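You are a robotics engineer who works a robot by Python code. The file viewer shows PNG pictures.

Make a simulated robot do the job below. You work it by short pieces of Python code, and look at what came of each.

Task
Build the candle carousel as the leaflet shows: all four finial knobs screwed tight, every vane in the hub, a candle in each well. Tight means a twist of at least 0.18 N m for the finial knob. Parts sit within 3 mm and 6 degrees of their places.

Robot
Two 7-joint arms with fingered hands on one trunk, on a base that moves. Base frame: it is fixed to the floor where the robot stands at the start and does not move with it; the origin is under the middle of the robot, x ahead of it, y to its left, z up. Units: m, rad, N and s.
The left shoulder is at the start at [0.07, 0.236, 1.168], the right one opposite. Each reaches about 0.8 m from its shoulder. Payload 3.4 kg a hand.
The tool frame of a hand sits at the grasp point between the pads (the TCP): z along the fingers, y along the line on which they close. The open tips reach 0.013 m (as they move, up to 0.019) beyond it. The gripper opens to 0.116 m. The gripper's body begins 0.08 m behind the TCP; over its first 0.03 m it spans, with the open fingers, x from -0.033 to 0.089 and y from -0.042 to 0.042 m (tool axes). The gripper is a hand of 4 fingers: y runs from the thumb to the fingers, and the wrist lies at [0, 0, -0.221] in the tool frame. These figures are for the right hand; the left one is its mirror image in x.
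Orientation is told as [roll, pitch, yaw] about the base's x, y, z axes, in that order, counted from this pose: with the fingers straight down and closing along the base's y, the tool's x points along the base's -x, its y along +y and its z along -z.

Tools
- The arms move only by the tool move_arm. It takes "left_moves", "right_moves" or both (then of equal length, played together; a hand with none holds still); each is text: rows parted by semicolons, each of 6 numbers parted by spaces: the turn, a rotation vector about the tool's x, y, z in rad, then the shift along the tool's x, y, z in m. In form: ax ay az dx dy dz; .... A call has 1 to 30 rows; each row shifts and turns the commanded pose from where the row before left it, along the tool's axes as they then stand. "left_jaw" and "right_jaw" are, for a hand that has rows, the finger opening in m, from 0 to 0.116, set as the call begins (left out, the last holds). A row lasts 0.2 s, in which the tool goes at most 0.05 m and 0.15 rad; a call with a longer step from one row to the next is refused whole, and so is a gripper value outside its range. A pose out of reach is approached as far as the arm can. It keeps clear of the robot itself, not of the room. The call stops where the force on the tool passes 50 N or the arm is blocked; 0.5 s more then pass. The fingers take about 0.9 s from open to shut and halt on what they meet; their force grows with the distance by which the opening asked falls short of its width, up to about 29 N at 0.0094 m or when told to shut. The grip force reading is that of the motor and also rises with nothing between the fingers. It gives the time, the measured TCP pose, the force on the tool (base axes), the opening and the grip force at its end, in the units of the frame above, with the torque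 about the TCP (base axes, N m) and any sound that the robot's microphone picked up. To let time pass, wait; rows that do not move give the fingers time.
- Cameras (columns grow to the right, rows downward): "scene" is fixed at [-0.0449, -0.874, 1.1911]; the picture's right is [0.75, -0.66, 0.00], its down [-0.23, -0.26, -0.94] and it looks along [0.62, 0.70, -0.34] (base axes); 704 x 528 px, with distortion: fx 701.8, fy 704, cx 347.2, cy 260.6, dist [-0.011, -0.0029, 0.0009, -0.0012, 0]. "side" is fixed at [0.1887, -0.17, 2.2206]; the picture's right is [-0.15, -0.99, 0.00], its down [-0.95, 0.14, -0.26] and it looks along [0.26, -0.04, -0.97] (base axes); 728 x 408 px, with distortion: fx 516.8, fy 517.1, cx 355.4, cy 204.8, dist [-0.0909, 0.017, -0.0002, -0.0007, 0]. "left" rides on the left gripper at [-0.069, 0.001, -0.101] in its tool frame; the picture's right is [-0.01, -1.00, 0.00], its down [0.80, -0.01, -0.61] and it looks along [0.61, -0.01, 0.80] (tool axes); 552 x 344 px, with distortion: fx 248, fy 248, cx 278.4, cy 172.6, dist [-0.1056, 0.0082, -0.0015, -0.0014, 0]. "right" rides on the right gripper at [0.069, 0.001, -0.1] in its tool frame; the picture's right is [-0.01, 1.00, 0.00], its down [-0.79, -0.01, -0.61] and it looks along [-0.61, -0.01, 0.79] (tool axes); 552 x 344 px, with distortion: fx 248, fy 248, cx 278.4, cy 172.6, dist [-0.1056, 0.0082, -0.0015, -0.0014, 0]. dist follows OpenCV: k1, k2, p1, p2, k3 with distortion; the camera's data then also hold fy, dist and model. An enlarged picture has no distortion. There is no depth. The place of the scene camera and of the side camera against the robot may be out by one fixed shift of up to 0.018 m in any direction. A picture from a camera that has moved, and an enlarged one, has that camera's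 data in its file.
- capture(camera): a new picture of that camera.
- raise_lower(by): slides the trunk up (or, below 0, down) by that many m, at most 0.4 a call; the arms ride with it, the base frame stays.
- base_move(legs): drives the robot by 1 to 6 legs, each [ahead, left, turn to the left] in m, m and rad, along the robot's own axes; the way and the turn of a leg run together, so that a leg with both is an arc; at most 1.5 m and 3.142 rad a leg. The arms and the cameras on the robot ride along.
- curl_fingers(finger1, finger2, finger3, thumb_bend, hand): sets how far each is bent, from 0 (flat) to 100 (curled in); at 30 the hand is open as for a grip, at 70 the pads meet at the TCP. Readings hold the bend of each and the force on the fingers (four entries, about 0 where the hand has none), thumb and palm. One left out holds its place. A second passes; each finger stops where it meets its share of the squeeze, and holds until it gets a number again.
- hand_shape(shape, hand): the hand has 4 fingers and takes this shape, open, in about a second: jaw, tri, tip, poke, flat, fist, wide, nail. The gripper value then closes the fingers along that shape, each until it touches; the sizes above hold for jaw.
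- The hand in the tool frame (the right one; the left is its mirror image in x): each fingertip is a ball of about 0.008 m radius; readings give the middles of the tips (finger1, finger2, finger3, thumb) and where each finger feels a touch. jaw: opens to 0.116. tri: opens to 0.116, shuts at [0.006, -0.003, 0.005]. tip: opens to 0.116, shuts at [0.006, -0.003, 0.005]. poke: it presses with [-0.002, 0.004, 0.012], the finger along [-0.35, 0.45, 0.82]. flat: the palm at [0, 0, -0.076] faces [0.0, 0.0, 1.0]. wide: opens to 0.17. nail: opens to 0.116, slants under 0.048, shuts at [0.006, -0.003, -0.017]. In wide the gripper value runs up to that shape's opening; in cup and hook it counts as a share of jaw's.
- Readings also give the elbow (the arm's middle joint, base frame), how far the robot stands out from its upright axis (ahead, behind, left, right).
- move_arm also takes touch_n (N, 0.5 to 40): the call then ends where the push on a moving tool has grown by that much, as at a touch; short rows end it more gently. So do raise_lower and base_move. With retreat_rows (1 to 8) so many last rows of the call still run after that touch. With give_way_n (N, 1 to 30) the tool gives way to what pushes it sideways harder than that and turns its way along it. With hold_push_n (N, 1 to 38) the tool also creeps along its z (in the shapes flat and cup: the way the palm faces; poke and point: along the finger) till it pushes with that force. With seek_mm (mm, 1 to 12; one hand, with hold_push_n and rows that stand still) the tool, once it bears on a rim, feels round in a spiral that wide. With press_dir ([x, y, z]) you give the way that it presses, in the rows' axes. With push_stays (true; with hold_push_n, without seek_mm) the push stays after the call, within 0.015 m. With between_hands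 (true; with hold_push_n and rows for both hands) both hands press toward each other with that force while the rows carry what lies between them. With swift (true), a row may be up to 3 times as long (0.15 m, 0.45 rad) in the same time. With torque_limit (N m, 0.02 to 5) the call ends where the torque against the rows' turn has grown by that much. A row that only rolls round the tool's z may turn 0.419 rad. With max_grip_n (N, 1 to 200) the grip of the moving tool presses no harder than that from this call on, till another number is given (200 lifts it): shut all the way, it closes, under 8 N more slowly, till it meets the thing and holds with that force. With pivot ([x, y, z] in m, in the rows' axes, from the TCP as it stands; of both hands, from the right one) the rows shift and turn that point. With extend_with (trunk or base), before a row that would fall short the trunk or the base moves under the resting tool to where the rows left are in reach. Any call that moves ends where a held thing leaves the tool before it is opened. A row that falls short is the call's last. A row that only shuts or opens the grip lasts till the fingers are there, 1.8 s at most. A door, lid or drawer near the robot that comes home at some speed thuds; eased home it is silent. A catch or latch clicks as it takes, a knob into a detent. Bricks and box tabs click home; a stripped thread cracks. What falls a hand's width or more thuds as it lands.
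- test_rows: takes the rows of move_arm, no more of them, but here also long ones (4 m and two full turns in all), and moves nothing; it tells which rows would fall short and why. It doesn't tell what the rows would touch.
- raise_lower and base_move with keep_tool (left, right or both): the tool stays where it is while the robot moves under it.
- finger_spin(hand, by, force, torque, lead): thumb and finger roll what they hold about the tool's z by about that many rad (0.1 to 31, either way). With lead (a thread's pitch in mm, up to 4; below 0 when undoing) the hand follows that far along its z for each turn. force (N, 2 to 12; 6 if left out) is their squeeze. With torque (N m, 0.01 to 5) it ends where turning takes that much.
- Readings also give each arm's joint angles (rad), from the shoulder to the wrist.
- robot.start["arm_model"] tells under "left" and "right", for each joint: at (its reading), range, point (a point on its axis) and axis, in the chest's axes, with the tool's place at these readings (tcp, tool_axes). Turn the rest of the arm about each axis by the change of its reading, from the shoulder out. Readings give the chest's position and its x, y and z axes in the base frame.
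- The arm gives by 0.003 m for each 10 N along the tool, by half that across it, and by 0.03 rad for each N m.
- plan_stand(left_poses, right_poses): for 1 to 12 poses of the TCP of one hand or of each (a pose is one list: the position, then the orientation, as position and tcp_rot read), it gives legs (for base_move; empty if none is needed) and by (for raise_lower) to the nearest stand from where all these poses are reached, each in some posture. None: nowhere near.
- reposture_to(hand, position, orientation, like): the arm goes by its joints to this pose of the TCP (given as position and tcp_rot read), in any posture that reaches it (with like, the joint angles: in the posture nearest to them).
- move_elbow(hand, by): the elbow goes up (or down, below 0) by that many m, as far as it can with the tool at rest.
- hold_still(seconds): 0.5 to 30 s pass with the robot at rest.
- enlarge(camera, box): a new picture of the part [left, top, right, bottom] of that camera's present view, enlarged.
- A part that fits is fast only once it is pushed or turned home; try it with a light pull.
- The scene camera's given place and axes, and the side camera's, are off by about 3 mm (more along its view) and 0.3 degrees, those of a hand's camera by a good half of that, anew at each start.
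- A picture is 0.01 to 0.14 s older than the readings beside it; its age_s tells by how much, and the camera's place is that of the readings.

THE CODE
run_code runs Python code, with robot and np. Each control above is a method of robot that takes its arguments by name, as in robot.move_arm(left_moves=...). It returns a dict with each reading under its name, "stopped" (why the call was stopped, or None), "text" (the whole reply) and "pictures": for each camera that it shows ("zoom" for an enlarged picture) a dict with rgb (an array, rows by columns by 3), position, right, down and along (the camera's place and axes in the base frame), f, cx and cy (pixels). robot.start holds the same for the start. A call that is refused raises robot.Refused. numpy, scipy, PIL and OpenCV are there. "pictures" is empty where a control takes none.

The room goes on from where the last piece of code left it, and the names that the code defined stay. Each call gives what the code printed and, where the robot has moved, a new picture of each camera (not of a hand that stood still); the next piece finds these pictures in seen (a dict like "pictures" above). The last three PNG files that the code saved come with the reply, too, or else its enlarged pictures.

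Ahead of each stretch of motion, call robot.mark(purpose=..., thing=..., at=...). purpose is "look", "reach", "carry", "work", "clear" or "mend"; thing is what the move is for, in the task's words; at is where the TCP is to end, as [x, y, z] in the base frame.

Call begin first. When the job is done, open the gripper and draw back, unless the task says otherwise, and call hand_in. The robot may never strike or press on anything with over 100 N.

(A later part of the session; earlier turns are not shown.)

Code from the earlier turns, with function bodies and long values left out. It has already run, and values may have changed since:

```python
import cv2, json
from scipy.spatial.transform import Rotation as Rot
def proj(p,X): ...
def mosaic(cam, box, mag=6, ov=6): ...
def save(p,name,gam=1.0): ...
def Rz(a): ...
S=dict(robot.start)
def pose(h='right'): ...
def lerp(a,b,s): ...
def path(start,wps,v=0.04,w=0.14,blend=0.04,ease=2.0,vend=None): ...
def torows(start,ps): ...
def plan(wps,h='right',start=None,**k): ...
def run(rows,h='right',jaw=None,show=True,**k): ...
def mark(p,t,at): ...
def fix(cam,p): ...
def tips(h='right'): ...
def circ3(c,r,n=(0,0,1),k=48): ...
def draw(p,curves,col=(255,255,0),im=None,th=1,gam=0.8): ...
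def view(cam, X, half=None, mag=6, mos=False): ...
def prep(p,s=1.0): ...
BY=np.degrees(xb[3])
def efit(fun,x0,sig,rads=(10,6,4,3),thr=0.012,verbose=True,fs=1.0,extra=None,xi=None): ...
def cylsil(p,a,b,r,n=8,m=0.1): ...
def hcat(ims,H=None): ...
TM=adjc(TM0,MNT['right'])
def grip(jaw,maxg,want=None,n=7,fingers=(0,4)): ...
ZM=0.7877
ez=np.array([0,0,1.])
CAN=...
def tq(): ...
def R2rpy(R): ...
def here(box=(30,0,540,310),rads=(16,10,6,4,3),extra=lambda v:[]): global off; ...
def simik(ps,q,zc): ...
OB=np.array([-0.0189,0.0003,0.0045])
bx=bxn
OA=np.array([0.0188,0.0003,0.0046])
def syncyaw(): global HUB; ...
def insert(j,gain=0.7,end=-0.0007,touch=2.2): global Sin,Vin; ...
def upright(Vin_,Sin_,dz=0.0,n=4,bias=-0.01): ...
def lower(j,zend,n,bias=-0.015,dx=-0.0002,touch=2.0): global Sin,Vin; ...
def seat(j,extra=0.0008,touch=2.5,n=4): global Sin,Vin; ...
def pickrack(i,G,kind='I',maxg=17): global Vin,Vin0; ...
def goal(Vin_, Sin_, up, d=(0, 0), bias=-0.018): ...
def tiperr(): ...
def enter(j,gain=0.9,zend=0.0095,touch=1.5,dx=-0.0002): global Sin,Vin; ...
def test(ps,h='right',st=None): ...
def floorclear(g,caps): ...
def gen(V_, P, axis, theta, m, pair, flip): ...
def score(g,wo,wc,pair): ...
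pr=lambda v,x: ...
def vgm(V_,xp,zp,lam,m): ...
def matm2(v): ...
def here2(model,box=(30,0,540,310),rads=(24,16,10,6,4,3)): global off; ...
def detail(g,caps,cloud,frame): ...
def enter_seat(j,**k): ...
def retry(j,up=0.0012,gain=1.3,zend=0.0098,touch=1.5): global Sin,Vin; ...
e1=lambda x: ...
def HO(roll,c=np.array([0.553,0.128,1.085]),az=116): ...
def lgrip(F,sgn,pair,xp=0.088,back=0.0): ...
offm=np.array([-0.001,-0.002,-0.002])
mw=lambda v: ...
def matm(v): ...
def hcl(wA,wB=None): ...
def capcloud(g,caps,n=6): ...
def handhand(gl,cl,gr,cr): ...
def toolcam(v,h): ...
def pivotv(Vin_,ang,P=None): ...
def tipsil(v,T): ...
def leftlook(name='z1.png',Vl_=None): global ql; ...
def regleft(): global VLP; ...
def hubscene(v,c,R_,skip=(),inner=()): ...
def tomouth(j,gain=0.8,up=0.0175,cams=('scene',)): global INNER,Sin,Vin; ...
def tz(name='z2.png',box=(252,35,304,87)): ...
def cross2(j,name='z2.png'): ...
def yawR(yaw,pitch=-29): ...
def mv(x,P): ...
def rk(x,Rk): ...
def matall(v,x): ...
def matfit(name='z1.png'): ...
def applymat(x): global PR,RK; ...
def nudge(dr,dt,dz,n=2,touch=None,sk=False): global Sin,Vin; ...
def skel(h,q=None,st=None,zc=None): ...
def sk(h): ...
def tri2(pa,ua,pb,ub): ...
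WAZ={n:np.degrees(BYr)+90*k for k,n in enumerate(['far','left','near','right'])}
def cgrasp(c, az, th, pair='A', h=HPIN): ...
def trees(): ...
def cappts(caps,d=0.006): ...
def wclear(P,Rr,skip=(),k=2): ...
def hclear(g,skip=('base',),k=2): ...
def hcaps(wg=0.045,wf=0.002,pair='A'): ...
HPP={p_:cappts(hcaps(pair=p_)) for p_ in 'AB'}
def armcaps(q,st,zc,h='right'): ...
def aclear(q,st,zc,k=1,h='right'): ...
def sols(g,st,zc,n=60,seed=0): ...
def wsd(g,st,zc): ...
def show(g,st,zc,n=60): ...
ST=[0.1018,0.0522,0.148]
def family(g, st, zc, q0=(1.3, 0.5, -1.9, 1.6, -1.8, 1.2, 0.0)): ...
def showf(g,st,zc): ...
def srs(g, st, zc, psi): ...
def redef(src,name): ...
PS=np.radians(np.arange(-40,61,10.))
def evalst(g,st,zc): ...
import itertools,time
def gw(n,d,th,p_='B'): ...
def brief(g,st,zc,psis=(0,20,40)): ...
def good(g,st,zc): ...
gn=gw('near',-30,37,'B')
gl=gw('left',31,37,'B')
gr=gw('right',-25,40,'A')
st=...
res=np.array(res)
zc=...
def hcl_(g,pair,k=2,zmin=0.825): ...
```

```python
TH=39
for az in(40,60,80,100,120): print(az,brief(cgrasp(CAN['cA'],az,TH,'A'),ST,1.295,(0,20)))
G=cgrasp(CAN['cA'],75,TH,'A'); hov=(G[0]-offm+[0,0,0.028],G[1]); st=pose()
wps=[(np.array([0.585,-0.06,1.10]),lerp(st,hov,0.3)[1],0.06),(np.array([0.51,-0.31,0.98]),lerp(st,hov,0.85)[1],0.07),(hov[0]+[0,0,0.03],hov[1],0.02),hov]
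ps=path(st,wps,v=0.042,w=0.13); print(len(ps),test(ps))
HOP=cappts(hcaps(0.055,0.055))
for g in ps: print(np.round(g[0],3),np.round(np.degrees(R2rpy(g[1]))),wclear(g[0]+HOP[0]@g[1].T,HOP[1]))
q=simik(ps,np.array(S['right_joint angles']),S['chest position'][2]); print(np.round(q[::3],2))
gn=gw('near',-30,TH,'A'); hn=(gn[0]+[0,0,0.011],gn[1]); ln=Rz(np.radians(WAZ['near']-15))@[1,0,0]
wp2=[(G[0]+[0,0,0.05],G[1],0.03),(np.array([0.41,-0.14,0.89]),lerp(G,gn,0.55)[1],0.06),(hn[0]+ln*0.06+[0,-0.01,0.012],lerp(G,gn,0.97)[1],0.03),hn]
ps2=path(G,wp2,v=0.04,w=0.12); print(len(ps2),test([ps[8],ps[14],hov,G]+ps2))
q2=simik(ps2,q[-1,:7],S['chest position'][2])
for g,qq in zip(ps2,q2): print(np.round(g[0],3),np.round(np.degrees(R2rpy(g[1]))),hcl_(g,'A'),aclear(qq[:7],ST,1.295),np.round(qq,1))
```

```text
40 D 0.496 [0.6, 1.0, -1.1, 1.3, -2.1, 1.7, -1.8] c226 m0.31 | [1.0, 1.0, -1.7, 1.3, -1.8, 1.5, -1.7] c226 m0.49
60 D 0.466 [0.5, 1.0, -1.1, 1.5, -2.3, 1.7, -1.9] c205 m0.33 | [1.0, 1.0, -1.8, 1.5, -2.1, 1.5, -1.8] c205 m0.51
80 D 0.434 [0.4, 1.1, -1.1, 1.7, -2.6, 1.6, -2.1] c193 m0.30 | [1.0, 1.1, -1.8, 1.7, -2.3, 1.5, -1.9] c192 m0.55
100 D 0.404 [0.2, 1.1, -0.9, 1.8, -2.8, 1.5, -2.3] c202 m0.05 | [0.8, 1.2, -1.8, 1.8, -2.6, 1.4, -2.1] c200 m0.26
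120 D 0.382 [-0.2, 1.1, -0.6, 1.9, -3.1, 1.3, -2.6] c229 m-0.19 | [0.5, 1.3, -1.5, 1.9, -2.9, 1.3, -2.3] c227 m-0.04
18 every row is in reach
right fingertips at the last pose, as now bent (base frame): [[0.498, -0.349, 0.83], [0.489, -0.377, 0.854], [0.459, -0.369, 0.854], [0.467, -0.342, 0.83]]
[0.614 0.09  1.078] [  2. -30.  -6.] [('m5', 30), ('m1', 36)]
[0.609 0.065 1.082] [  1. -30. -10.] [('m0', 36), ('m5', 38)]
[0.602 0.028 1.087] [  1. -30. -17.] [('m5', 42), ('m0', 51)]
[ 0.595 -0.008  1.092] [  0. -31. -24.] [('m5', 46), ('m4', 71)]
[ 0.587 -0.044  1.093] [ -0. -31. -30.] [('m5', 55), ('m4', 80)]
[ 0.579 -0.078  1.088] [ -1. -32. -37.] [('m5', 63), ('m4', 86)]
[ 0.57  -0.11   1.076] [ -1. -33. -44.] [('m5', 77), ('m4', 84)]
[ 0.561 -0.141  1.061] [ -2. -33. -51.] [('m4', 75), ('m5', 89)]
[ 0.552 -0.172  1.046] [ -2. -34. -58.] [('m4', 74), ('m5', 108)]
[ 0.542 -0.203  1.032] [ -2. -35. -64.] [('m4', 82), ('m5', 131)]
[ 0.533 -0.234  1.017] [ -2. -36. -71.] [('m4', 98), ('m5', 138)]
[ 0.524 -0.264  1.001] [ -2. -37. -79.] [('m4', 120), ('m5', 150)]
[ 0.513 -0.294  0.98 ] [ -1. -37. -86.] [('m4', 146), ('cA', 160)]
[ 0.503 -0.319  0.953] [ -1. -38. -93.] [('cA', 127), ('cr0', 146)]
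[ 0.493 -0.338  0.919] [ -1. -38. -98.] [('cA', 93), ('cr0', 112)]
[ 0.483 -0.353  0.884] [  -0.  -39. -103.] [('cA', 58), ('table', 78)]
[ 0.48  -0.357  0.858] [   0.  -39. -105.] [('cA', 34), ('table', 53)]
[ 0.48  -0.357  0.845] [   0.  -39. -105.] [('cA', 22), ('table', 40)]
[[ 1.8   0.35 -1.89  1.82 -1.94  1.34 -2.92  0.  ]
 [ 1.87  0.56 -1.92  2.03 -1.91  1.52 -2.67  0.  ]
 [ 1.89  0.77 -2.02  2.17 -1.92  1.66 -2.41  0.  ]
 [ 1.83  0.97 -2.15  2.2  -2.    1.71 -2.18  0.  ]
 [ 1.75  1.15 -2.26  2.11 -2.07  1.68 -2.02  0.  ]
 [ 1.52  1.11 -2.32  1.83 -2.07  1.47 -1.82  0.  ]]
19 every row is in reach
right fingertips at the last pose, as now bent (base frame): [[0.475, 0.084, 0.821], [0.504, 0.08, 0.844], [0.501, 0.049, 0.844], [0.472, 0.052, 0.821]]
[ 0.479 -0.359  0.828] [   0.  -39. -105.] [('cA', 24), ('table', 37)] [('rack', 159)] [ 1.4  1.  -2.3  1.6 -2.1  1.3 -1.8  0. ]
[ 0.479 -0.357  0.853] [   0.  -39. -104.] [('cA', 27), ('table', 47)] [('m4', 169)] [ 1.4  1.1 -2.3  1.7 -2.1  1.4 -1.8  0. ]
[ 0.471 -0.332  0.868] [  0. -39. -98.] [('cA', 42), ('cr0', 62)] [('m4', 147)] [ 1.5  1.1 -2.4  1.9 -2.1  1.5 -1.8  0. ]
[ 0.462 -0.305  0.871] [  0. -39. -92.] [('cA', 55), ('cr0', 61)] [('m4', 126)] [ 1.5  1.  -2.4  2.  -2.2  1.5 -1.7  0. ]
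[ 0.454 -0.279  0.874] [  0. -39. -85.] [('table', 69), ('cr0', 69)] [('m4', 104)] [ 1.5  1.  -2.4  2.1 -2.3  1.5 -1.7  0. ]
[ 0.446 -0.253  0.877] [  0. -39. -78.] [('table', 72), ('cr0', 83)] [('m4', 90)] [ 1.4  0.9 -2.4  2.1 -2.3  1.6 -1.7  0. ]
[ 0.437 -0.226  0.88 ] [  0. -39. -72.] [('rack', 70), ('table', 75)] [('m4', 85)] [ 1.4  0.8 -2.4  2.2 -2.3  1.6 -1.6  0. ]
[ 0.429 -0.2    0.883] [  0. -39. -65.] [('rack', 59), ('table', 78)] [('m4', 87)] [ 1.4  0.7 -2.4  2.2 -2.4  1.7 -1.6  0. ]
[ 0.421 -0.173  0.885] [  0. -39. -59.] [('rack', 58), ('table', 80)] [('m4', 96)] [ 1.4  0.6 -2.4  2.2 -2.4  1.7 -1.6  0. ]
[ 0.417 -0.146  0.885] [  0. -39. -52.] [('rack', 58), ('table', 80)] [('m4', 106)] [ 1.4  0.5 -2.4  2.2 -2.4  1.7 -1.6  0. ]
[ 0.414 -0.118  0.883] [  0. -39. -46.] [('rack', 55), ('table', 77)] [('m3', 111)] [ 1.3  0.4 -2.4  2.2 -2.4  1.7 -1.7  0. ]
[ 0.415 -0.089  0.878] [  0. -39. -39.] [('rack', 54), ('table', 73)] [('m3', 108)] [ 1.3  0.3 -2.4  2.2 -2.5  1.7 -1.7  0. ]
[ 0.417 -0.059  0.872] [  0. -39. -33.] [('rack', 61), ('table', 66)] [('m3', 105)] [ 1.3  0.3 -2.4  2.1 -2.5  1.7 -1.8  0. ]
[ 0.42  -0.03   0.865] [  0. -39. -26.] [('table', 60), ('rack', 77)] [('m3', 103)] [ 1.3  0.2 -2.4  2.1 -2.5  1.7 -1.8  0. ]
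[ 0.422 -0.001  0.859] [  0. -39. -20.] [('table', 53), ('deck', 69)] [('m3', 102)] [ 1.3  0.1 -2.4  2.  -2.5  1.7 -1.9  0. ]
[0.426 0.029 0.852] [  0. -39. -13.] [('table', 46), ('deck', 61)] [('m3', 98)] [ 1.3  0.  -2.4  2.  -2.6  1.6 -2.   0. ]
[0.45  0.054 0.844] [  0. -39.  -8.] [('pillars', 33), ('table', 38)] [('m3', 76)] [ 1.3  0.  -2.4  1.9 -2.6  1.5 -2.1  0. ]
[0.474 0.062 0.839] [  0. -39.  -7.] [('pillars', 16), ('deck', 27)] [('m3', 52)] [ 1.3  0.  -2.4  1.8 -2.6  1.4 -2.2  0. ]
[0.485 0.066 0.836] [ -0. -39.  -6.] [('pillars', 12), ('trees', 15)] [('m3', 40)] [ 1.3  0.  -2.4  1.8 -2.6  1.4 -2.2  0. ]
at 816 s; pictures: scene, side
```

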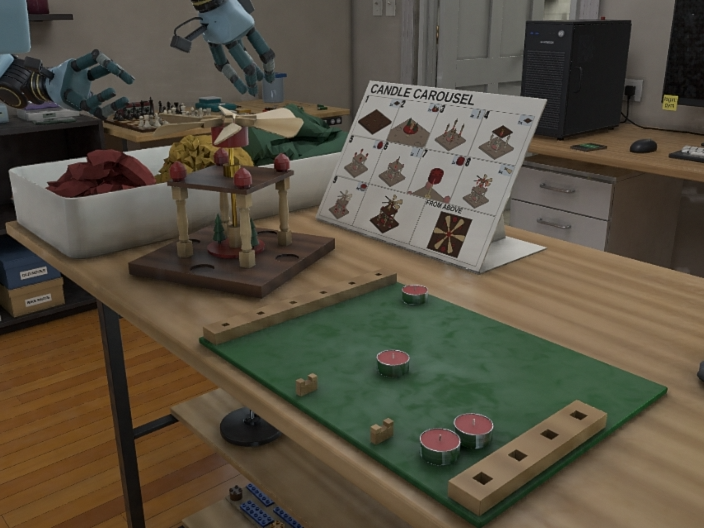

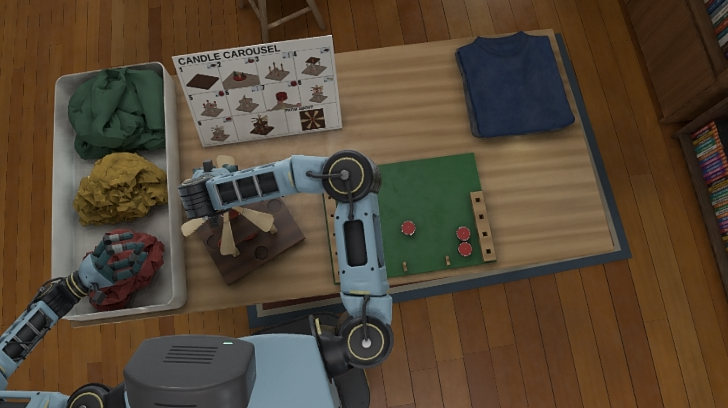

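```python
G=cgrasp(CAN['cA'],88,TH,'A'); hov=(G[0]-offm+[0,0,0.024],G[1]); st=pose()
wps=[(np.array([0.585,-0.06,1.10]),lerp(st,hov,0.3)[1],0.06),(np.array([0.51,-0.32,0.98]),lerp(st,hov,0.85)[1],0.07),(hov[0]+[0,0,0.03],hov[1],0.02),hov]
ps=path(st,wps,v=0.042,w=0.13); print(len(ps),test(ps),min(wclear(g[0]+HOP[0]@g[1].T,HOP[1],skip=('cA',))[0][1] for g in ps))
mark('reach','candle',hov[0])
r=run(torows(st,ps),jaw=0.056); tips()
def candle(v,c,R_=np.eye(3),r=0.01875,h=0.0155,bottom=True):
    a=R_[:,2]; cur=[circ3(c+a*h,r,a,k=60)]+cylsil(v,c+a*0.001,c+a*(h-0.001),r,n=6)
    if bottom:
        d=v['position']-c; d-=a*(d@a); d/=np.linalg.norm(d); e=np.cross(a,d); cur.append(np.array([c+r*(np.cos(t)*d+np.sin(t)*e) for t in np.linspace(-1.25,1.25,26)]))
    return cur
def handview(box=(200,50,360,200),mag=5):
    v=fix('right',mosaic('right',list(box),mag=mag)); v.update(TM); prep(v); return v
p,R_=pose(); cin=R_.T@(CAN['cA']-p-offm)
vq=handview(); save(draw(vq,candle(vq,cin,R_.T)),'z1.png')
vs=view('scene',CAN['cA']+[0,0,0.02],half=(45,35)); save(draw(vs,candle(vs,CAN['cA'])),'z2.png')
```

```text
17 every row is in reach
right fingertips at the last pose, as now bent (base frame): [[0.499, -0.346, 0.826], [0.497, -0.375, 0.85], [0.466, -0.374, 0.85], [0.467, -0.345, 0.827]] 31
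t 820.1 stop: None | p [0.4816, -0.3584, 0.8427] rpy [ -0.2 -38.8 -92.1] F [0.6, -0.7, -0.1] M [0.0, 0.01, 0.0] w 0.0554 g 0.0
   >> right joints allow a turn about the tool's z of: [5.061, -1.222]
tips tool [[0.0179, 0.0361, 0.005], [-0.0194, 0.0357, 0.0051], [-0.0193, -0.036, 0.005], [0.0177, -0.0362, 0.0045]] forces [0.0, 0.1, 0.1, 0.1, 0.0, 0.0]
at 820 s; pictures: scene, right, side, z1.png, z2.png
```

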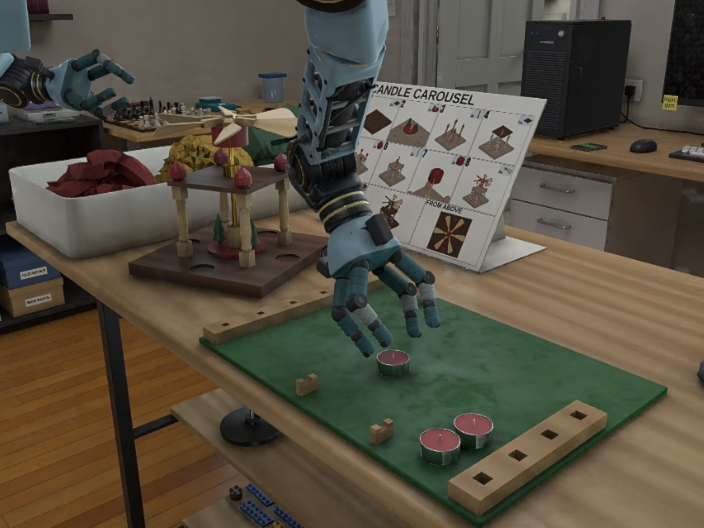

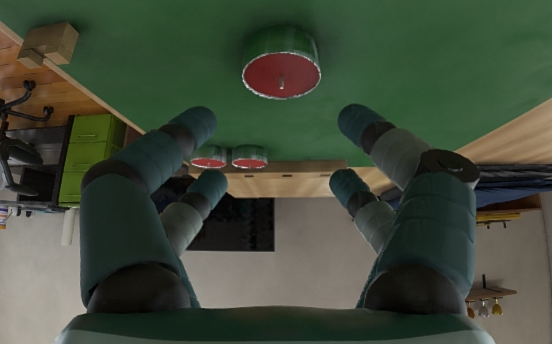

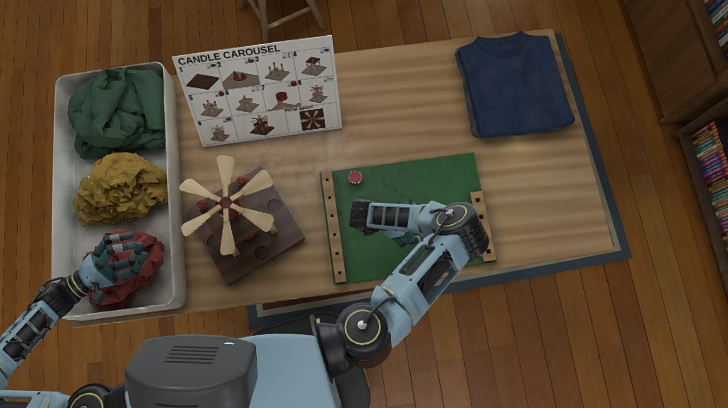

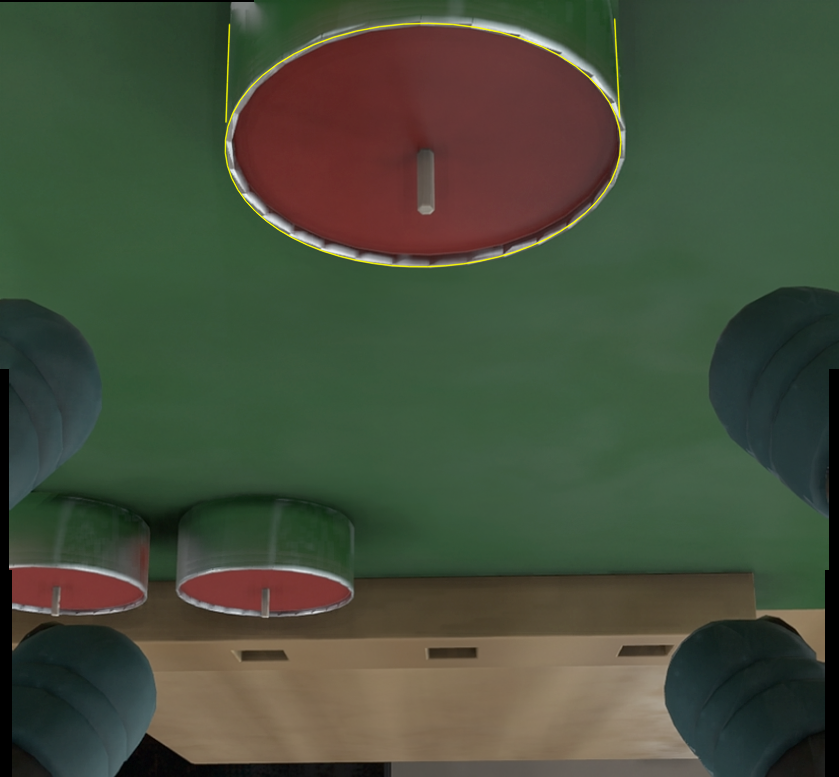

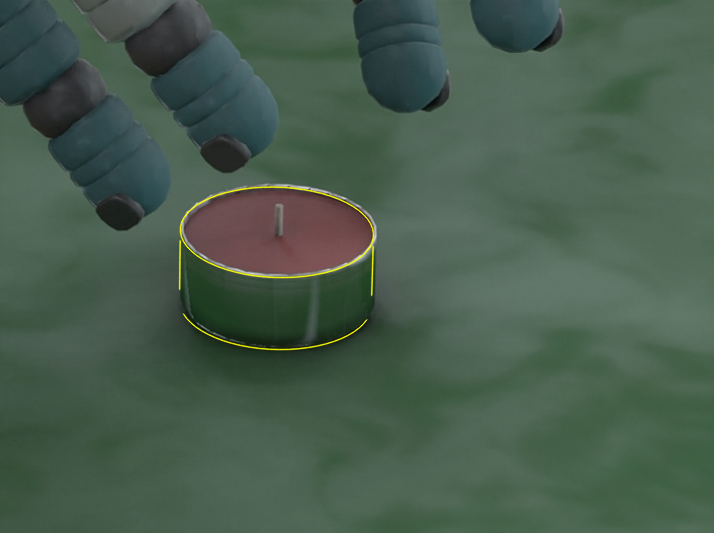

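```python
def redv(v):
    w={k:v[k] for k in('position','right','down','along','f','cx','cy')}; im=v['rgb'].astype(np.float32)
    rr=(im[...,0]-im[...,1])/(im.sum(2)/3+25); g_=np.clip(rr*230+60,5,255); g_[v['rgb'].sum(2)==0]=0
    w['rgb']=np.repeat(g_[...,None],3,2).astype(np.uint8); prep(w,1.0); return w
out=[]
for k in('cA','cB','cC'):
    vs=view('scene',CAN[k]+[0,0,0.008],half=(30,24)); prep(vs); wr=redv(vs)
    m=lambda x:[(wr,[circ3(np.r_[x[:2],ZM+x[3]],x[2],k=60)]),(vs,cylsil(vs,np.r_[x[:2],ZM+0.002],np.r_[x[:2],ZM+0.012],x[4],n=8)+candle(vs,np.r_[x[:2],ZM],r=x[4])[3:])]
    x=efit(m,np.r_[CAN[k][:2],0.018,0.0155,0.0188],[0.002,0.002,0.001,0.001,0.001],rads=(6,4,3),verbose=False); print(k,np.round(1000*(x-np.r_[CAN[k][:2],0,0,0]),2))
    out.append(cv2.resize(draw(vs,m(x)[0][1]+m(x)[1][1]),None,fx=1.7,fy=1.7,interpolation=cv2.INTER_CUBIC))
save(hcat(out,480),'z2.png')
vq=handview(box=(225,10,340,115),mag=6); wq=redv(vq)
p,R_=pose(); xq=efit(lambda x:[(wq,[circ3(x[:3],0.0182,R_.T@ez,k=80)])],cin+R_.T@ez*0.0155,[0.002]*3,rads=(10,6,4,3))
print('wax centre in world by reading',1000*(p+R_@xq[:3]-CAN['cA']))
save(cv2.resize(draw(vq,[circ3(xq[:3],0.0182,R_.T@ez,k=80)]+candle(vq,xq[:3]-R_.T@ez*0.0155,R_.T)[1:],gam=0.7),None,fx=1.6,fy=1.6,interpolation=cv2.INTER_CUBIC),'z1.png')
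```

```text
cA [ 0.97  0.46 17.84 15.01 19.02]
cB [ 1.27  0.39 18.09 14.82 19.05]
cC [ 1.59  0.38 18.1  14.84 19.14]
fit n 73 med|r| 0.62 inl 0.79 x [0.0337 0.0019 0.0188] sd [0.     0.     0.0002]
wax centre in world by reading [ 1.3412  4.1958 19.2725]
at 820 s; pictures: z2.png, z1.png
```

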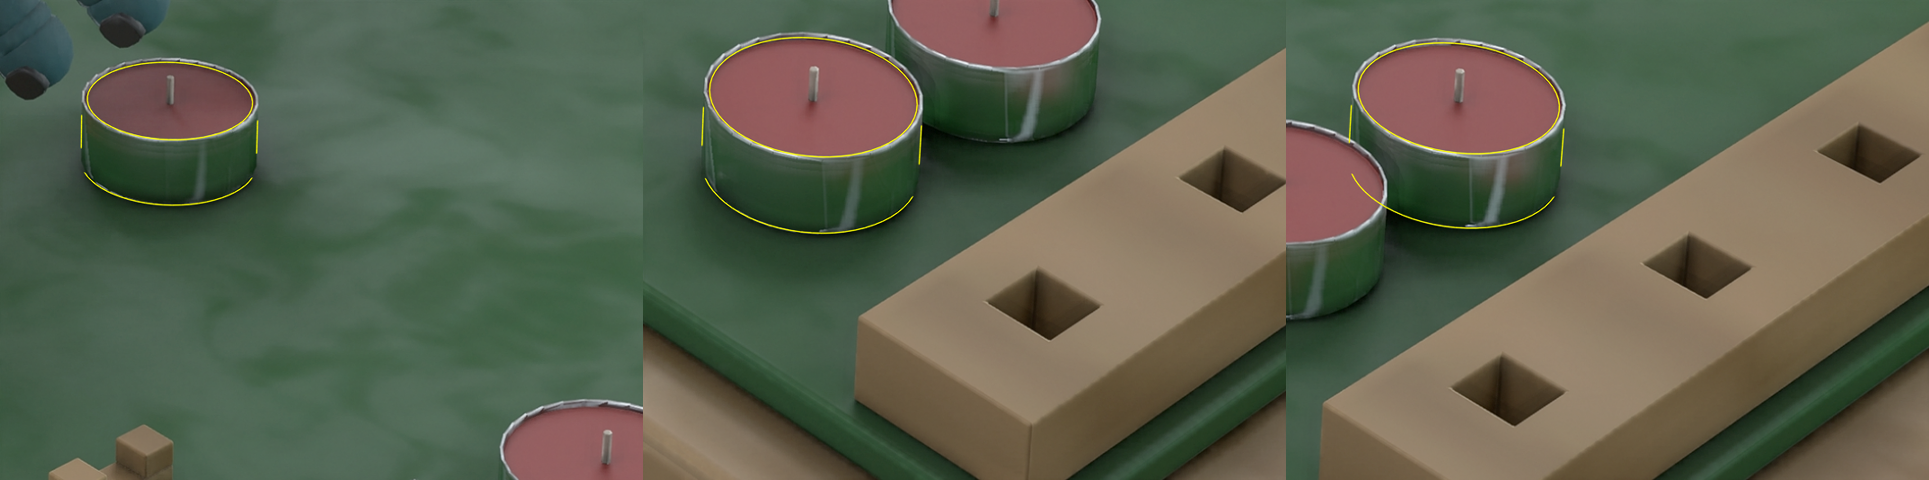

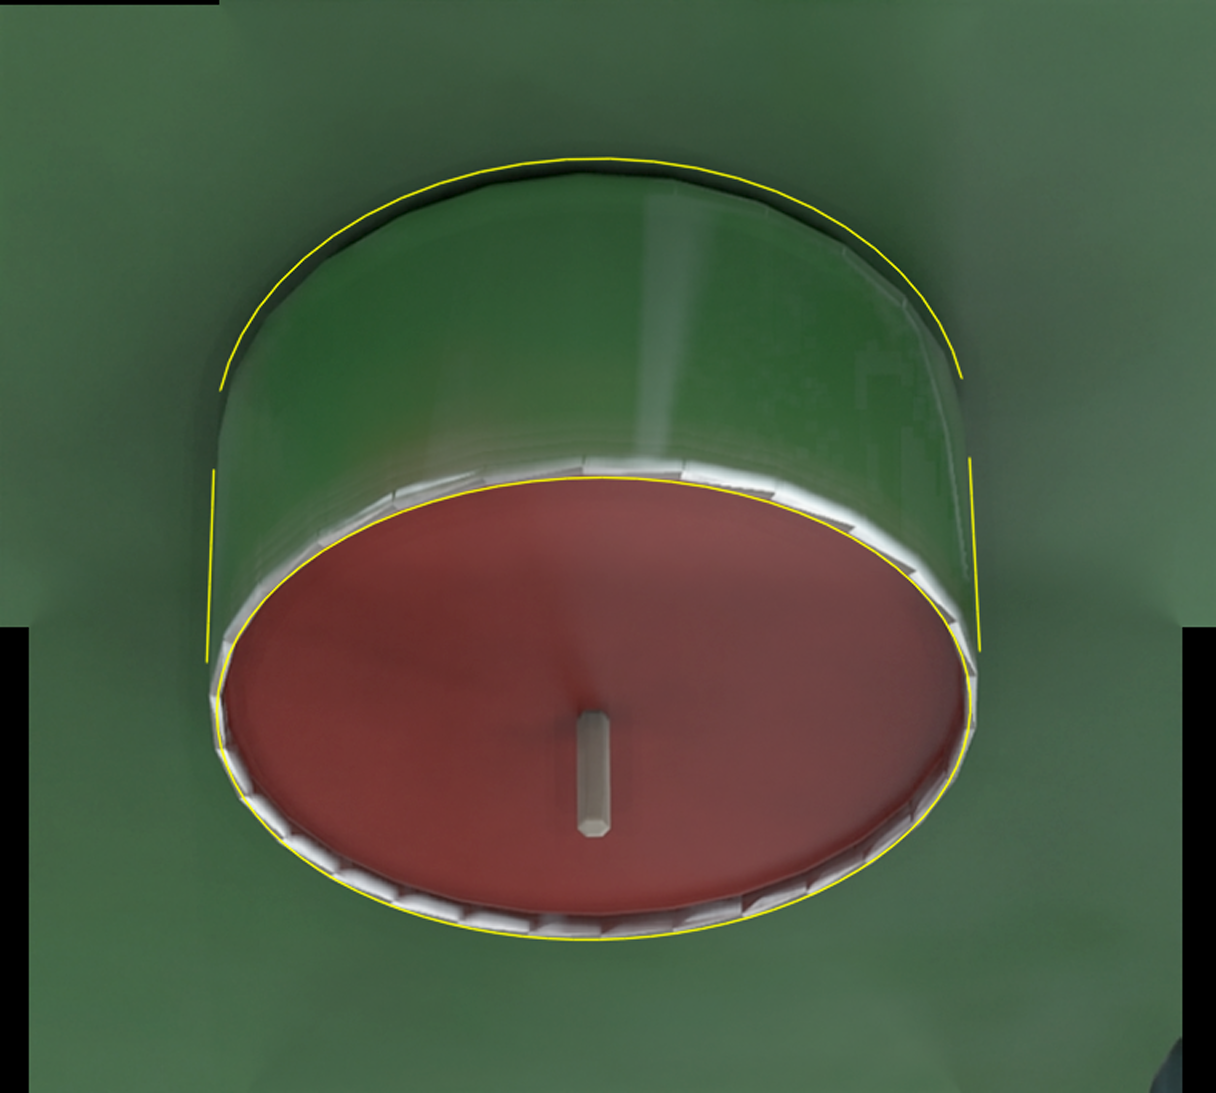

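```python
CP=np.array([0.019,0.015,0.0181,0.0149,0.0179,0.0143,0.0189,0.0003,0.0212])
def candle(v,c,R_=np.eye(3),P=None,bottom=True,wick=True,sides=True):
    P=CP if P is None else P
    a=R_[:,2]; d=v['position']-c; d=d-a*(d@a); D=np.linalg.norm(d); d=d/D; e=np.cross(a,d)
    arc=lambda r,h,t0,t1,n:np.array([c+a*h+r*(np.cos(t)*d+np.sin(t)*e) for t in np.linspace(t0,t1,n)])
    cur=[arc(P[0],P[1],np.pi-1.7,np.pi+1.7,36),arc(P[2],P[3],-1.2,1.2,26),arc(P[4],P[5],np.pi-1.1,np.pi+1.1,24)]
    if sides: cur+=cylsil(v,c+a*0.002,c+a*0.012,P[6],n=6)
    if bottom: cur.append(arc(P[6],P[7],-1.2,1.2,26))
    if wick: cur+=cylsil(v,c+a*0.016,c+a*0.0205,0.0007,n=4)
    return cur
c0=xq[:3]-R_.T@ez*0.015+0.002*(xq[:3]-TM['position'])/np.linalg.norm(xq[:3]-TM['position'])
vs=view('scene',CAN['cA']+[0,0,0.008],half=(30,24)); prep(vs)
def m(x):
    P=np.r_[0.019,x[7:14],CP[8]]; Rt=R_.T@Rot.from_rotvec([x[3],x[4],0]).as_matrix()
    return [(vq,candle(vq,x[:3],Rt,P)),(vs,candle(vs,np.r_[x[5:7],ZM],P=P))]
x=efit(m,np.r_[c0,0,0,CAN['cA'][:2]+[0.001,0.0004],CP[1:8]],[0.002]*3+[0.005]*2+[0.002]*2+[0.0005]*7,rads=(7,5,3,3))
print(np.round(1000*x,2)); print('candle by reading minus scene',1000*(p+R_@x[:3]-np.r_[x[5:7],ZM]))
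save(cv2.resize(draw(vq,m(x)[0][1],gam=0.7),None,fx=1.6,fy=1.6,interpolation=cv2.INTER_CUBIC),'z1.png'); save(cv2.resize(draw(vs,m(x)[1][1],gam=0.7),None,fx=1.6,fy=1.6,interpolation=cv2.INTER_CUBIC),'z2.png')
here()
```

```text
fit n 258 med|r| 0.61 inl 0.85 x [ 0.0422  0.002   0.0336  0.0021  0.0036  0.4838 -0.3476  0.0148  0.0185  0.0148  0.0182  0.0151  0.019  -0.    ] sd [0.0002 0.     0.0003 0.0027 0.002  0.0003 0.0003 0.0002 0.0001 0.0003 0.0003 0.0003 0.0001 0.0003]
[  42.21    1.96   33.56    2.1     3.57  483.8  -347.56   14.75   18.5    14.76   18.24   15.09   19.02   -0.04]
candle by reading minus scene [0.0922 0.9013 2.3843]
fit n 72 med|r| 0.19 inl 0.96 x [-0.0006  0.0001  0.0002  0.0007 -0.0007  0.0031] sd [0.0003 0.0004 0.0005 0.0019 0.0026 0.0015]
true-read [-1.3561 -1.3113 -1.7298]
at 820 s; pictures: z1.png, z2.png
```

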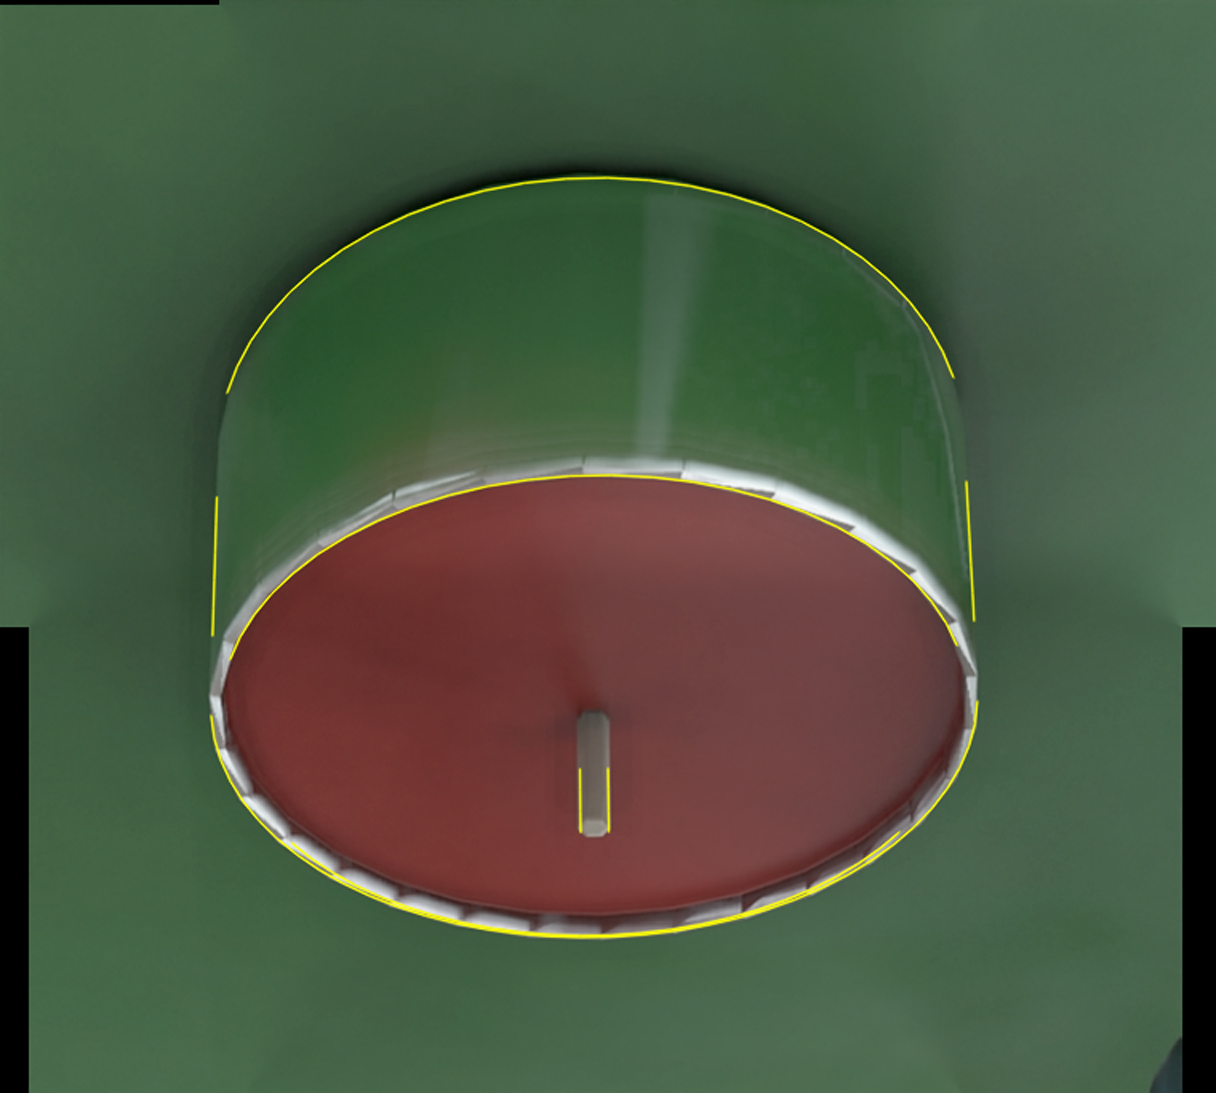

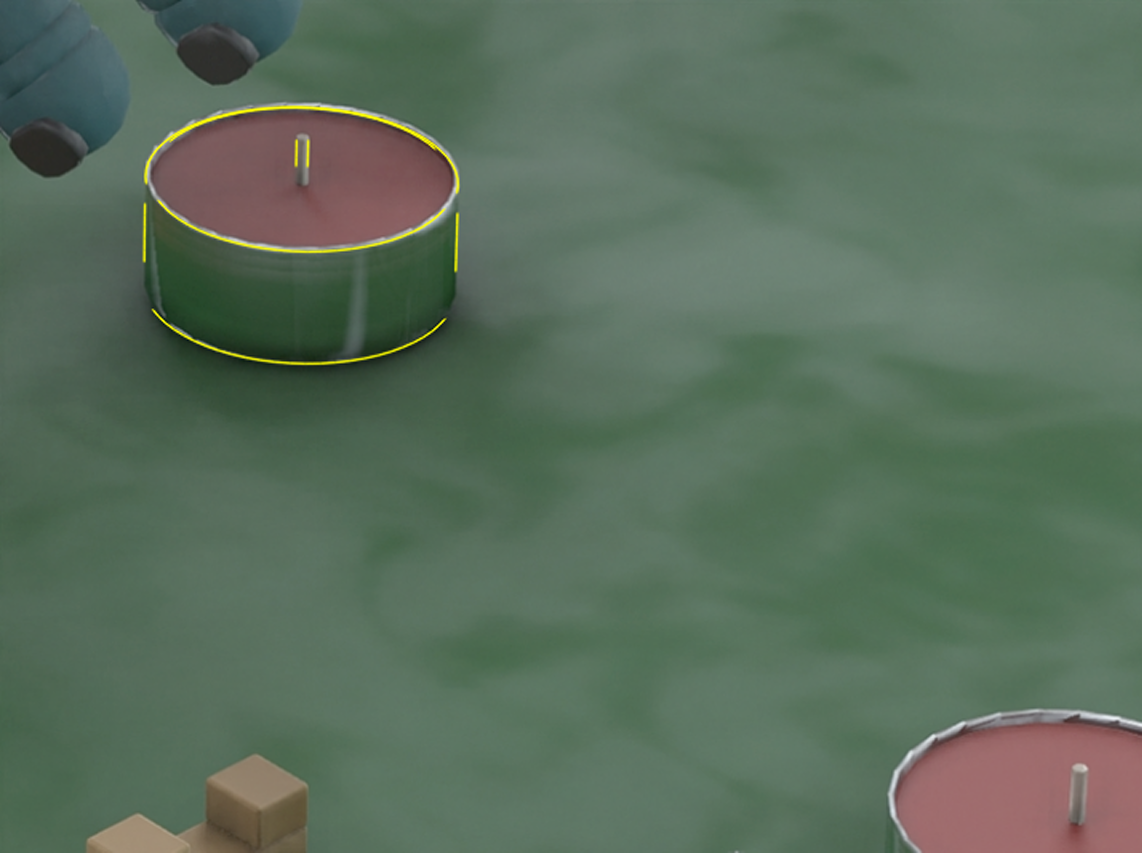

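```python
CP=np.array([0.019,0.0149,0.0184,0.0148,0.018,0.0145,0.019,0.0,0.0212]); HPIN=0.0115
_candle=candle
def candle(v,c,R_=np.eye(3),**k): cur=_candle(v,c,R_,**k); return cur[:2]+cur[3:]
def canin(c0,Rc,box=None,rads=(10,6,4,3),sr=0.005,sp=0.002,name='z1.png',verbose=True,**k):
    # candle (middle of its bottom, axes) in the tool frame
    global vq
    if box is None:
        v=dict(TM,f=248.,cx=278.4,cy=172.6); u_,w_=proj(v,c0+Rc[:,2]*0.008)[0]; box=(u_-62,max(0,w_-56),u_+62,w_+56)
    vq=handview(box=box,mag=6); Rf=lambda x:Rc@Rot.from_rotvec([x[3],x[4],0]).as_matrix()
    x=efit(lambda x:[(vq,candle(vq,x[:3],Rf(x),**k))],np.r_[c0,0,0],[sp]*3+[sr]*2,rads=rads,verbose=verbose)
    if name: save(cv2.resize(draw(vq,candle(vq,x[:3],Rf(x),**k),gam=0.7),None,fx=1.3,fy=1.3,interpolation=cv2.INTER_CUBIC),name)
    return x[:3],Rf(x)
def pinch(pair):
    t=np.array(S['right_fingertips']); return (t[0]+t[3])/2 if pair=='A' else (t[1]+t[2])/2
def pinerr(cin,pair):
    # pinch middle relative to the wanted spot on the candle, world axes
    p,R_=pose(); O=OA if pair=='A' else OB; return R_@(O-cin)-[0,0,HPIN]
CAN['cA']=np.r_[x[5:7],ZM]
cin=x[:3]+R_.T@np.array([0.0003,0.0002,-0.0003]); e=pinerr(cin,'A'); print(1000*e)
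p,R_=pose(); tg=(p-e,R_); mark('reach','candle',tg[0])
r=run(plan([(tg[0]+[0,0,0.012],R_,0.006),tg],v=0.009,ease=1.0),jaw=0.052,touch_n=3); tips()
p2,R2=pose(); cin,Rc=canin(R2.T@(p+R_@cin-p2),R2.T); print('pinch error (world)',1000*pinerr(cin,'A'),'along lean / across',1000*pinerr(cin,'A')@np.c_[Rz(np.radians(88))@[1,0,0],R2[:,1]])
vs=view('scene',CAN['cA']+[0,0,0.015],half=(36,28)); save(cv2.resize(draw(vs,candle(vs,CAN['cA'])[:1]+tipsil(vs,p2+(CAN['cA']-p2-R2@cin)+np.array(S['right_fingertips'])@R2.T),gam=0.7),None,fx=1.5,fy=1.5,interpolation=cv2.INTER_CUBIC),'z2.png')
```

```text
[-1.8762 -0.2046 26.0404]
t 821.7 stop: None | p [0.4845, -0.3574, 0.8168] rpy [ -0.2 -39.  -92. ] F [0.6, 0.1, 0.5] M [0.02, 0.02, 0.0] w 0.0515 g 0.1
   >> right joints allow a turn about the tool's z of: [5.061, -1.222]
tips tool [[0.0188, 0.034, 0.0054], [-0.0185, 0.0332, 0.0049], [-0.0189, -0.0343, 0.0052], [0.0181, -0.0351, 0.0056]] forces [0.0, 0.0, 0.0, 0.0, 0.0, 0.1]
fit n 107 med|r| 0.56 inl 0.86 x [ 0.0256 -0.0003  0.0137  0.0007  0.0027] sd [0.0001 0.     0.0001 0.0016 0.0018]
pinch error (world) [ 0.6346  0.4623 -0.1338] along lean / across [0.4842 0.6172]
at 822 s; pictures: scene, right, side, z1.png, z2.png
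```

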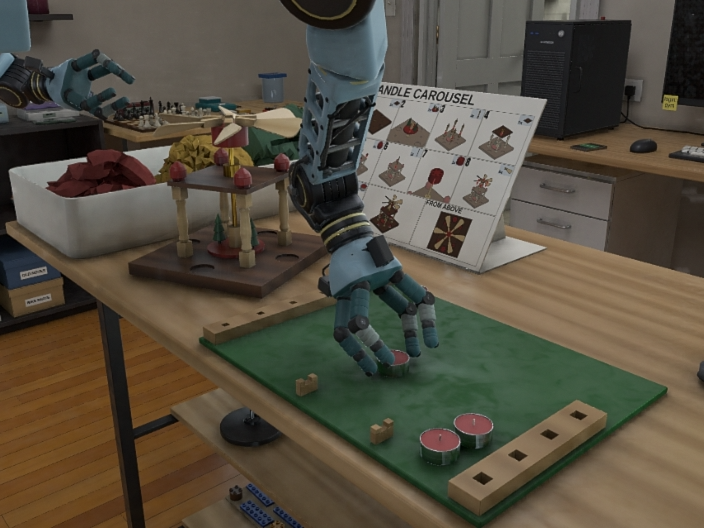

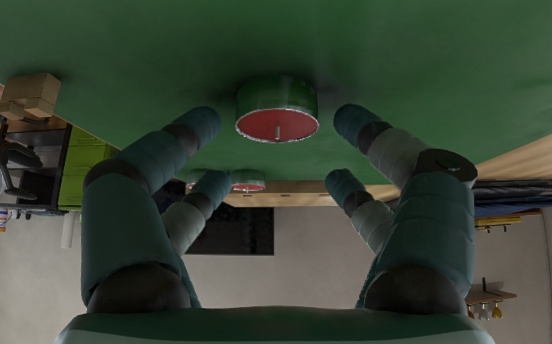

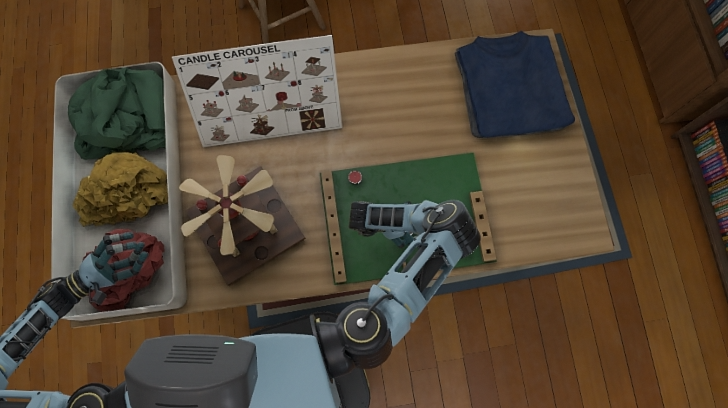

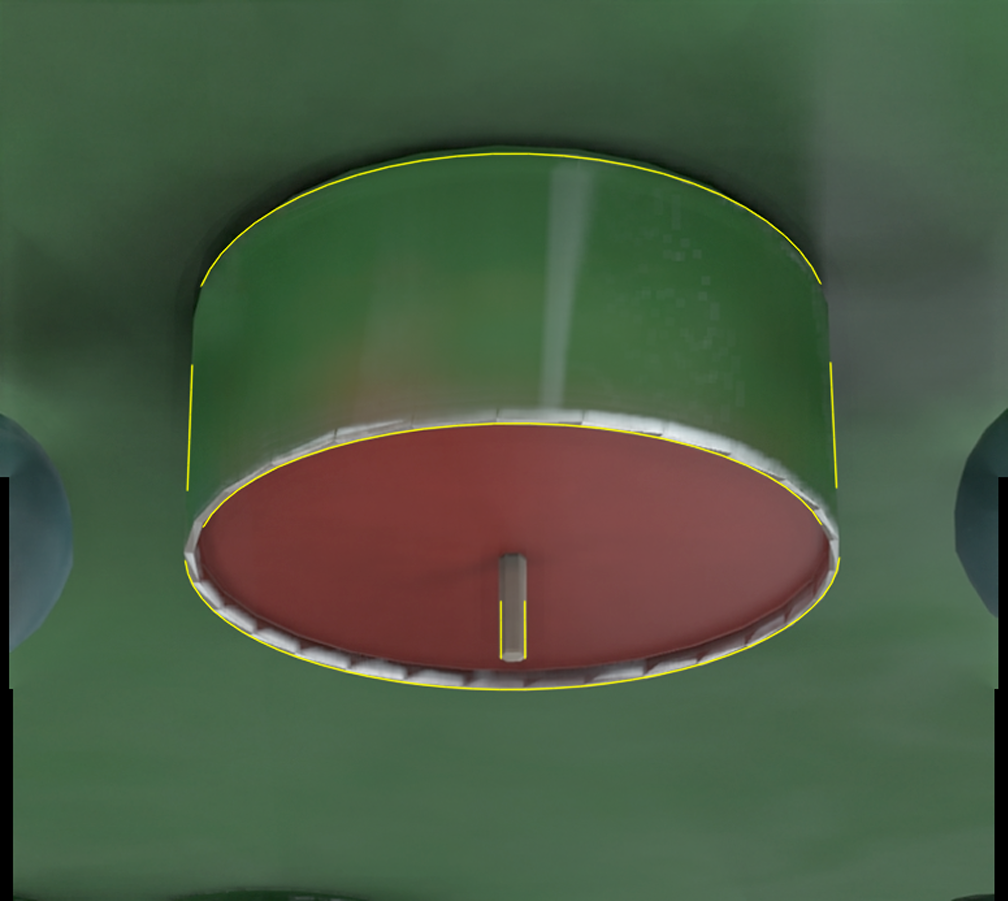

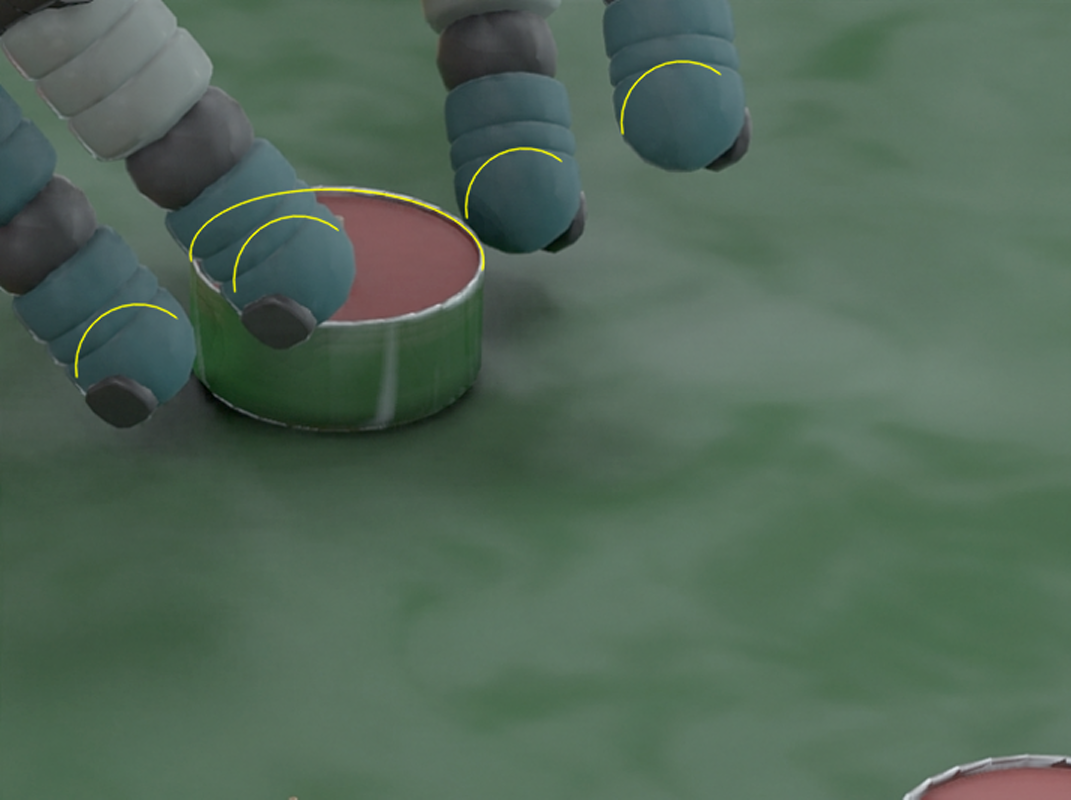

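```python
cin0,Rc0=cin.copy(),Rc.copy()
ok=grip(0.003,6,n=5); print(ok,S['right_bend'],S['right_touch'])
cin,Rc=canin(cin0,Rc0,sr=0.03,sides=False); print('change',1000*(cin-cin0),np.degrees(Rot.from_matrix(Rc0.T@Rc).as_rotvec()),'pinch in candle',1000*Rc.T@(pinch('A')-cin))
vs=view('scene',CAN['cA']+[0,0,0.015],half=(36,28)); save(cv2.resize(vs['rgb'],None,fx=1.3,fy=1.3,interpolation=cv2.INTER_CUBIC),'z2.png')
```

```text
t 824.0 stop: None | p [0.4845, -0.3574, 0.8168] rpy [ -0.2 -38.9 -92. ] F [-0.9, -0.4, 1.0] M [0.01, -0.03, 0.01] w 0.0248 g 4.5
   >> right joints allow a turn about the tool's z of: [5.061, -1.222]
tips tool [[0.0195, 0.0257, 0.0057], [-0.0189, 0.007, 0.0023], [-0.0189, -0.0073, 0.002], [0.0179, -0.0237, 0.005]] forces [4.5, 0.0, 0.1, 0.0, 4.5, 0.1]
True [58.0, 71.0, 71.0, 59.0] [[0.0177, 0.019, 0.0046], None, None, [0.0179, -0.0192, 0.0048]]
fit n 90 med|r| 0.67 inl 0.84 x [ 0.0253  0.0002  0.0136  0.0029 -0.0021] sd [0.0001 0.     0.0002 0.0018 0.0021]
change [-0.2784  0.4551 -0.1059] [ 0.1634 -0.1216  0.    ] pinch in candle [ 0.8558  0.0917 10.5879]
at 824 s; pictures: scene, right, side, z1.png, z2.png
```

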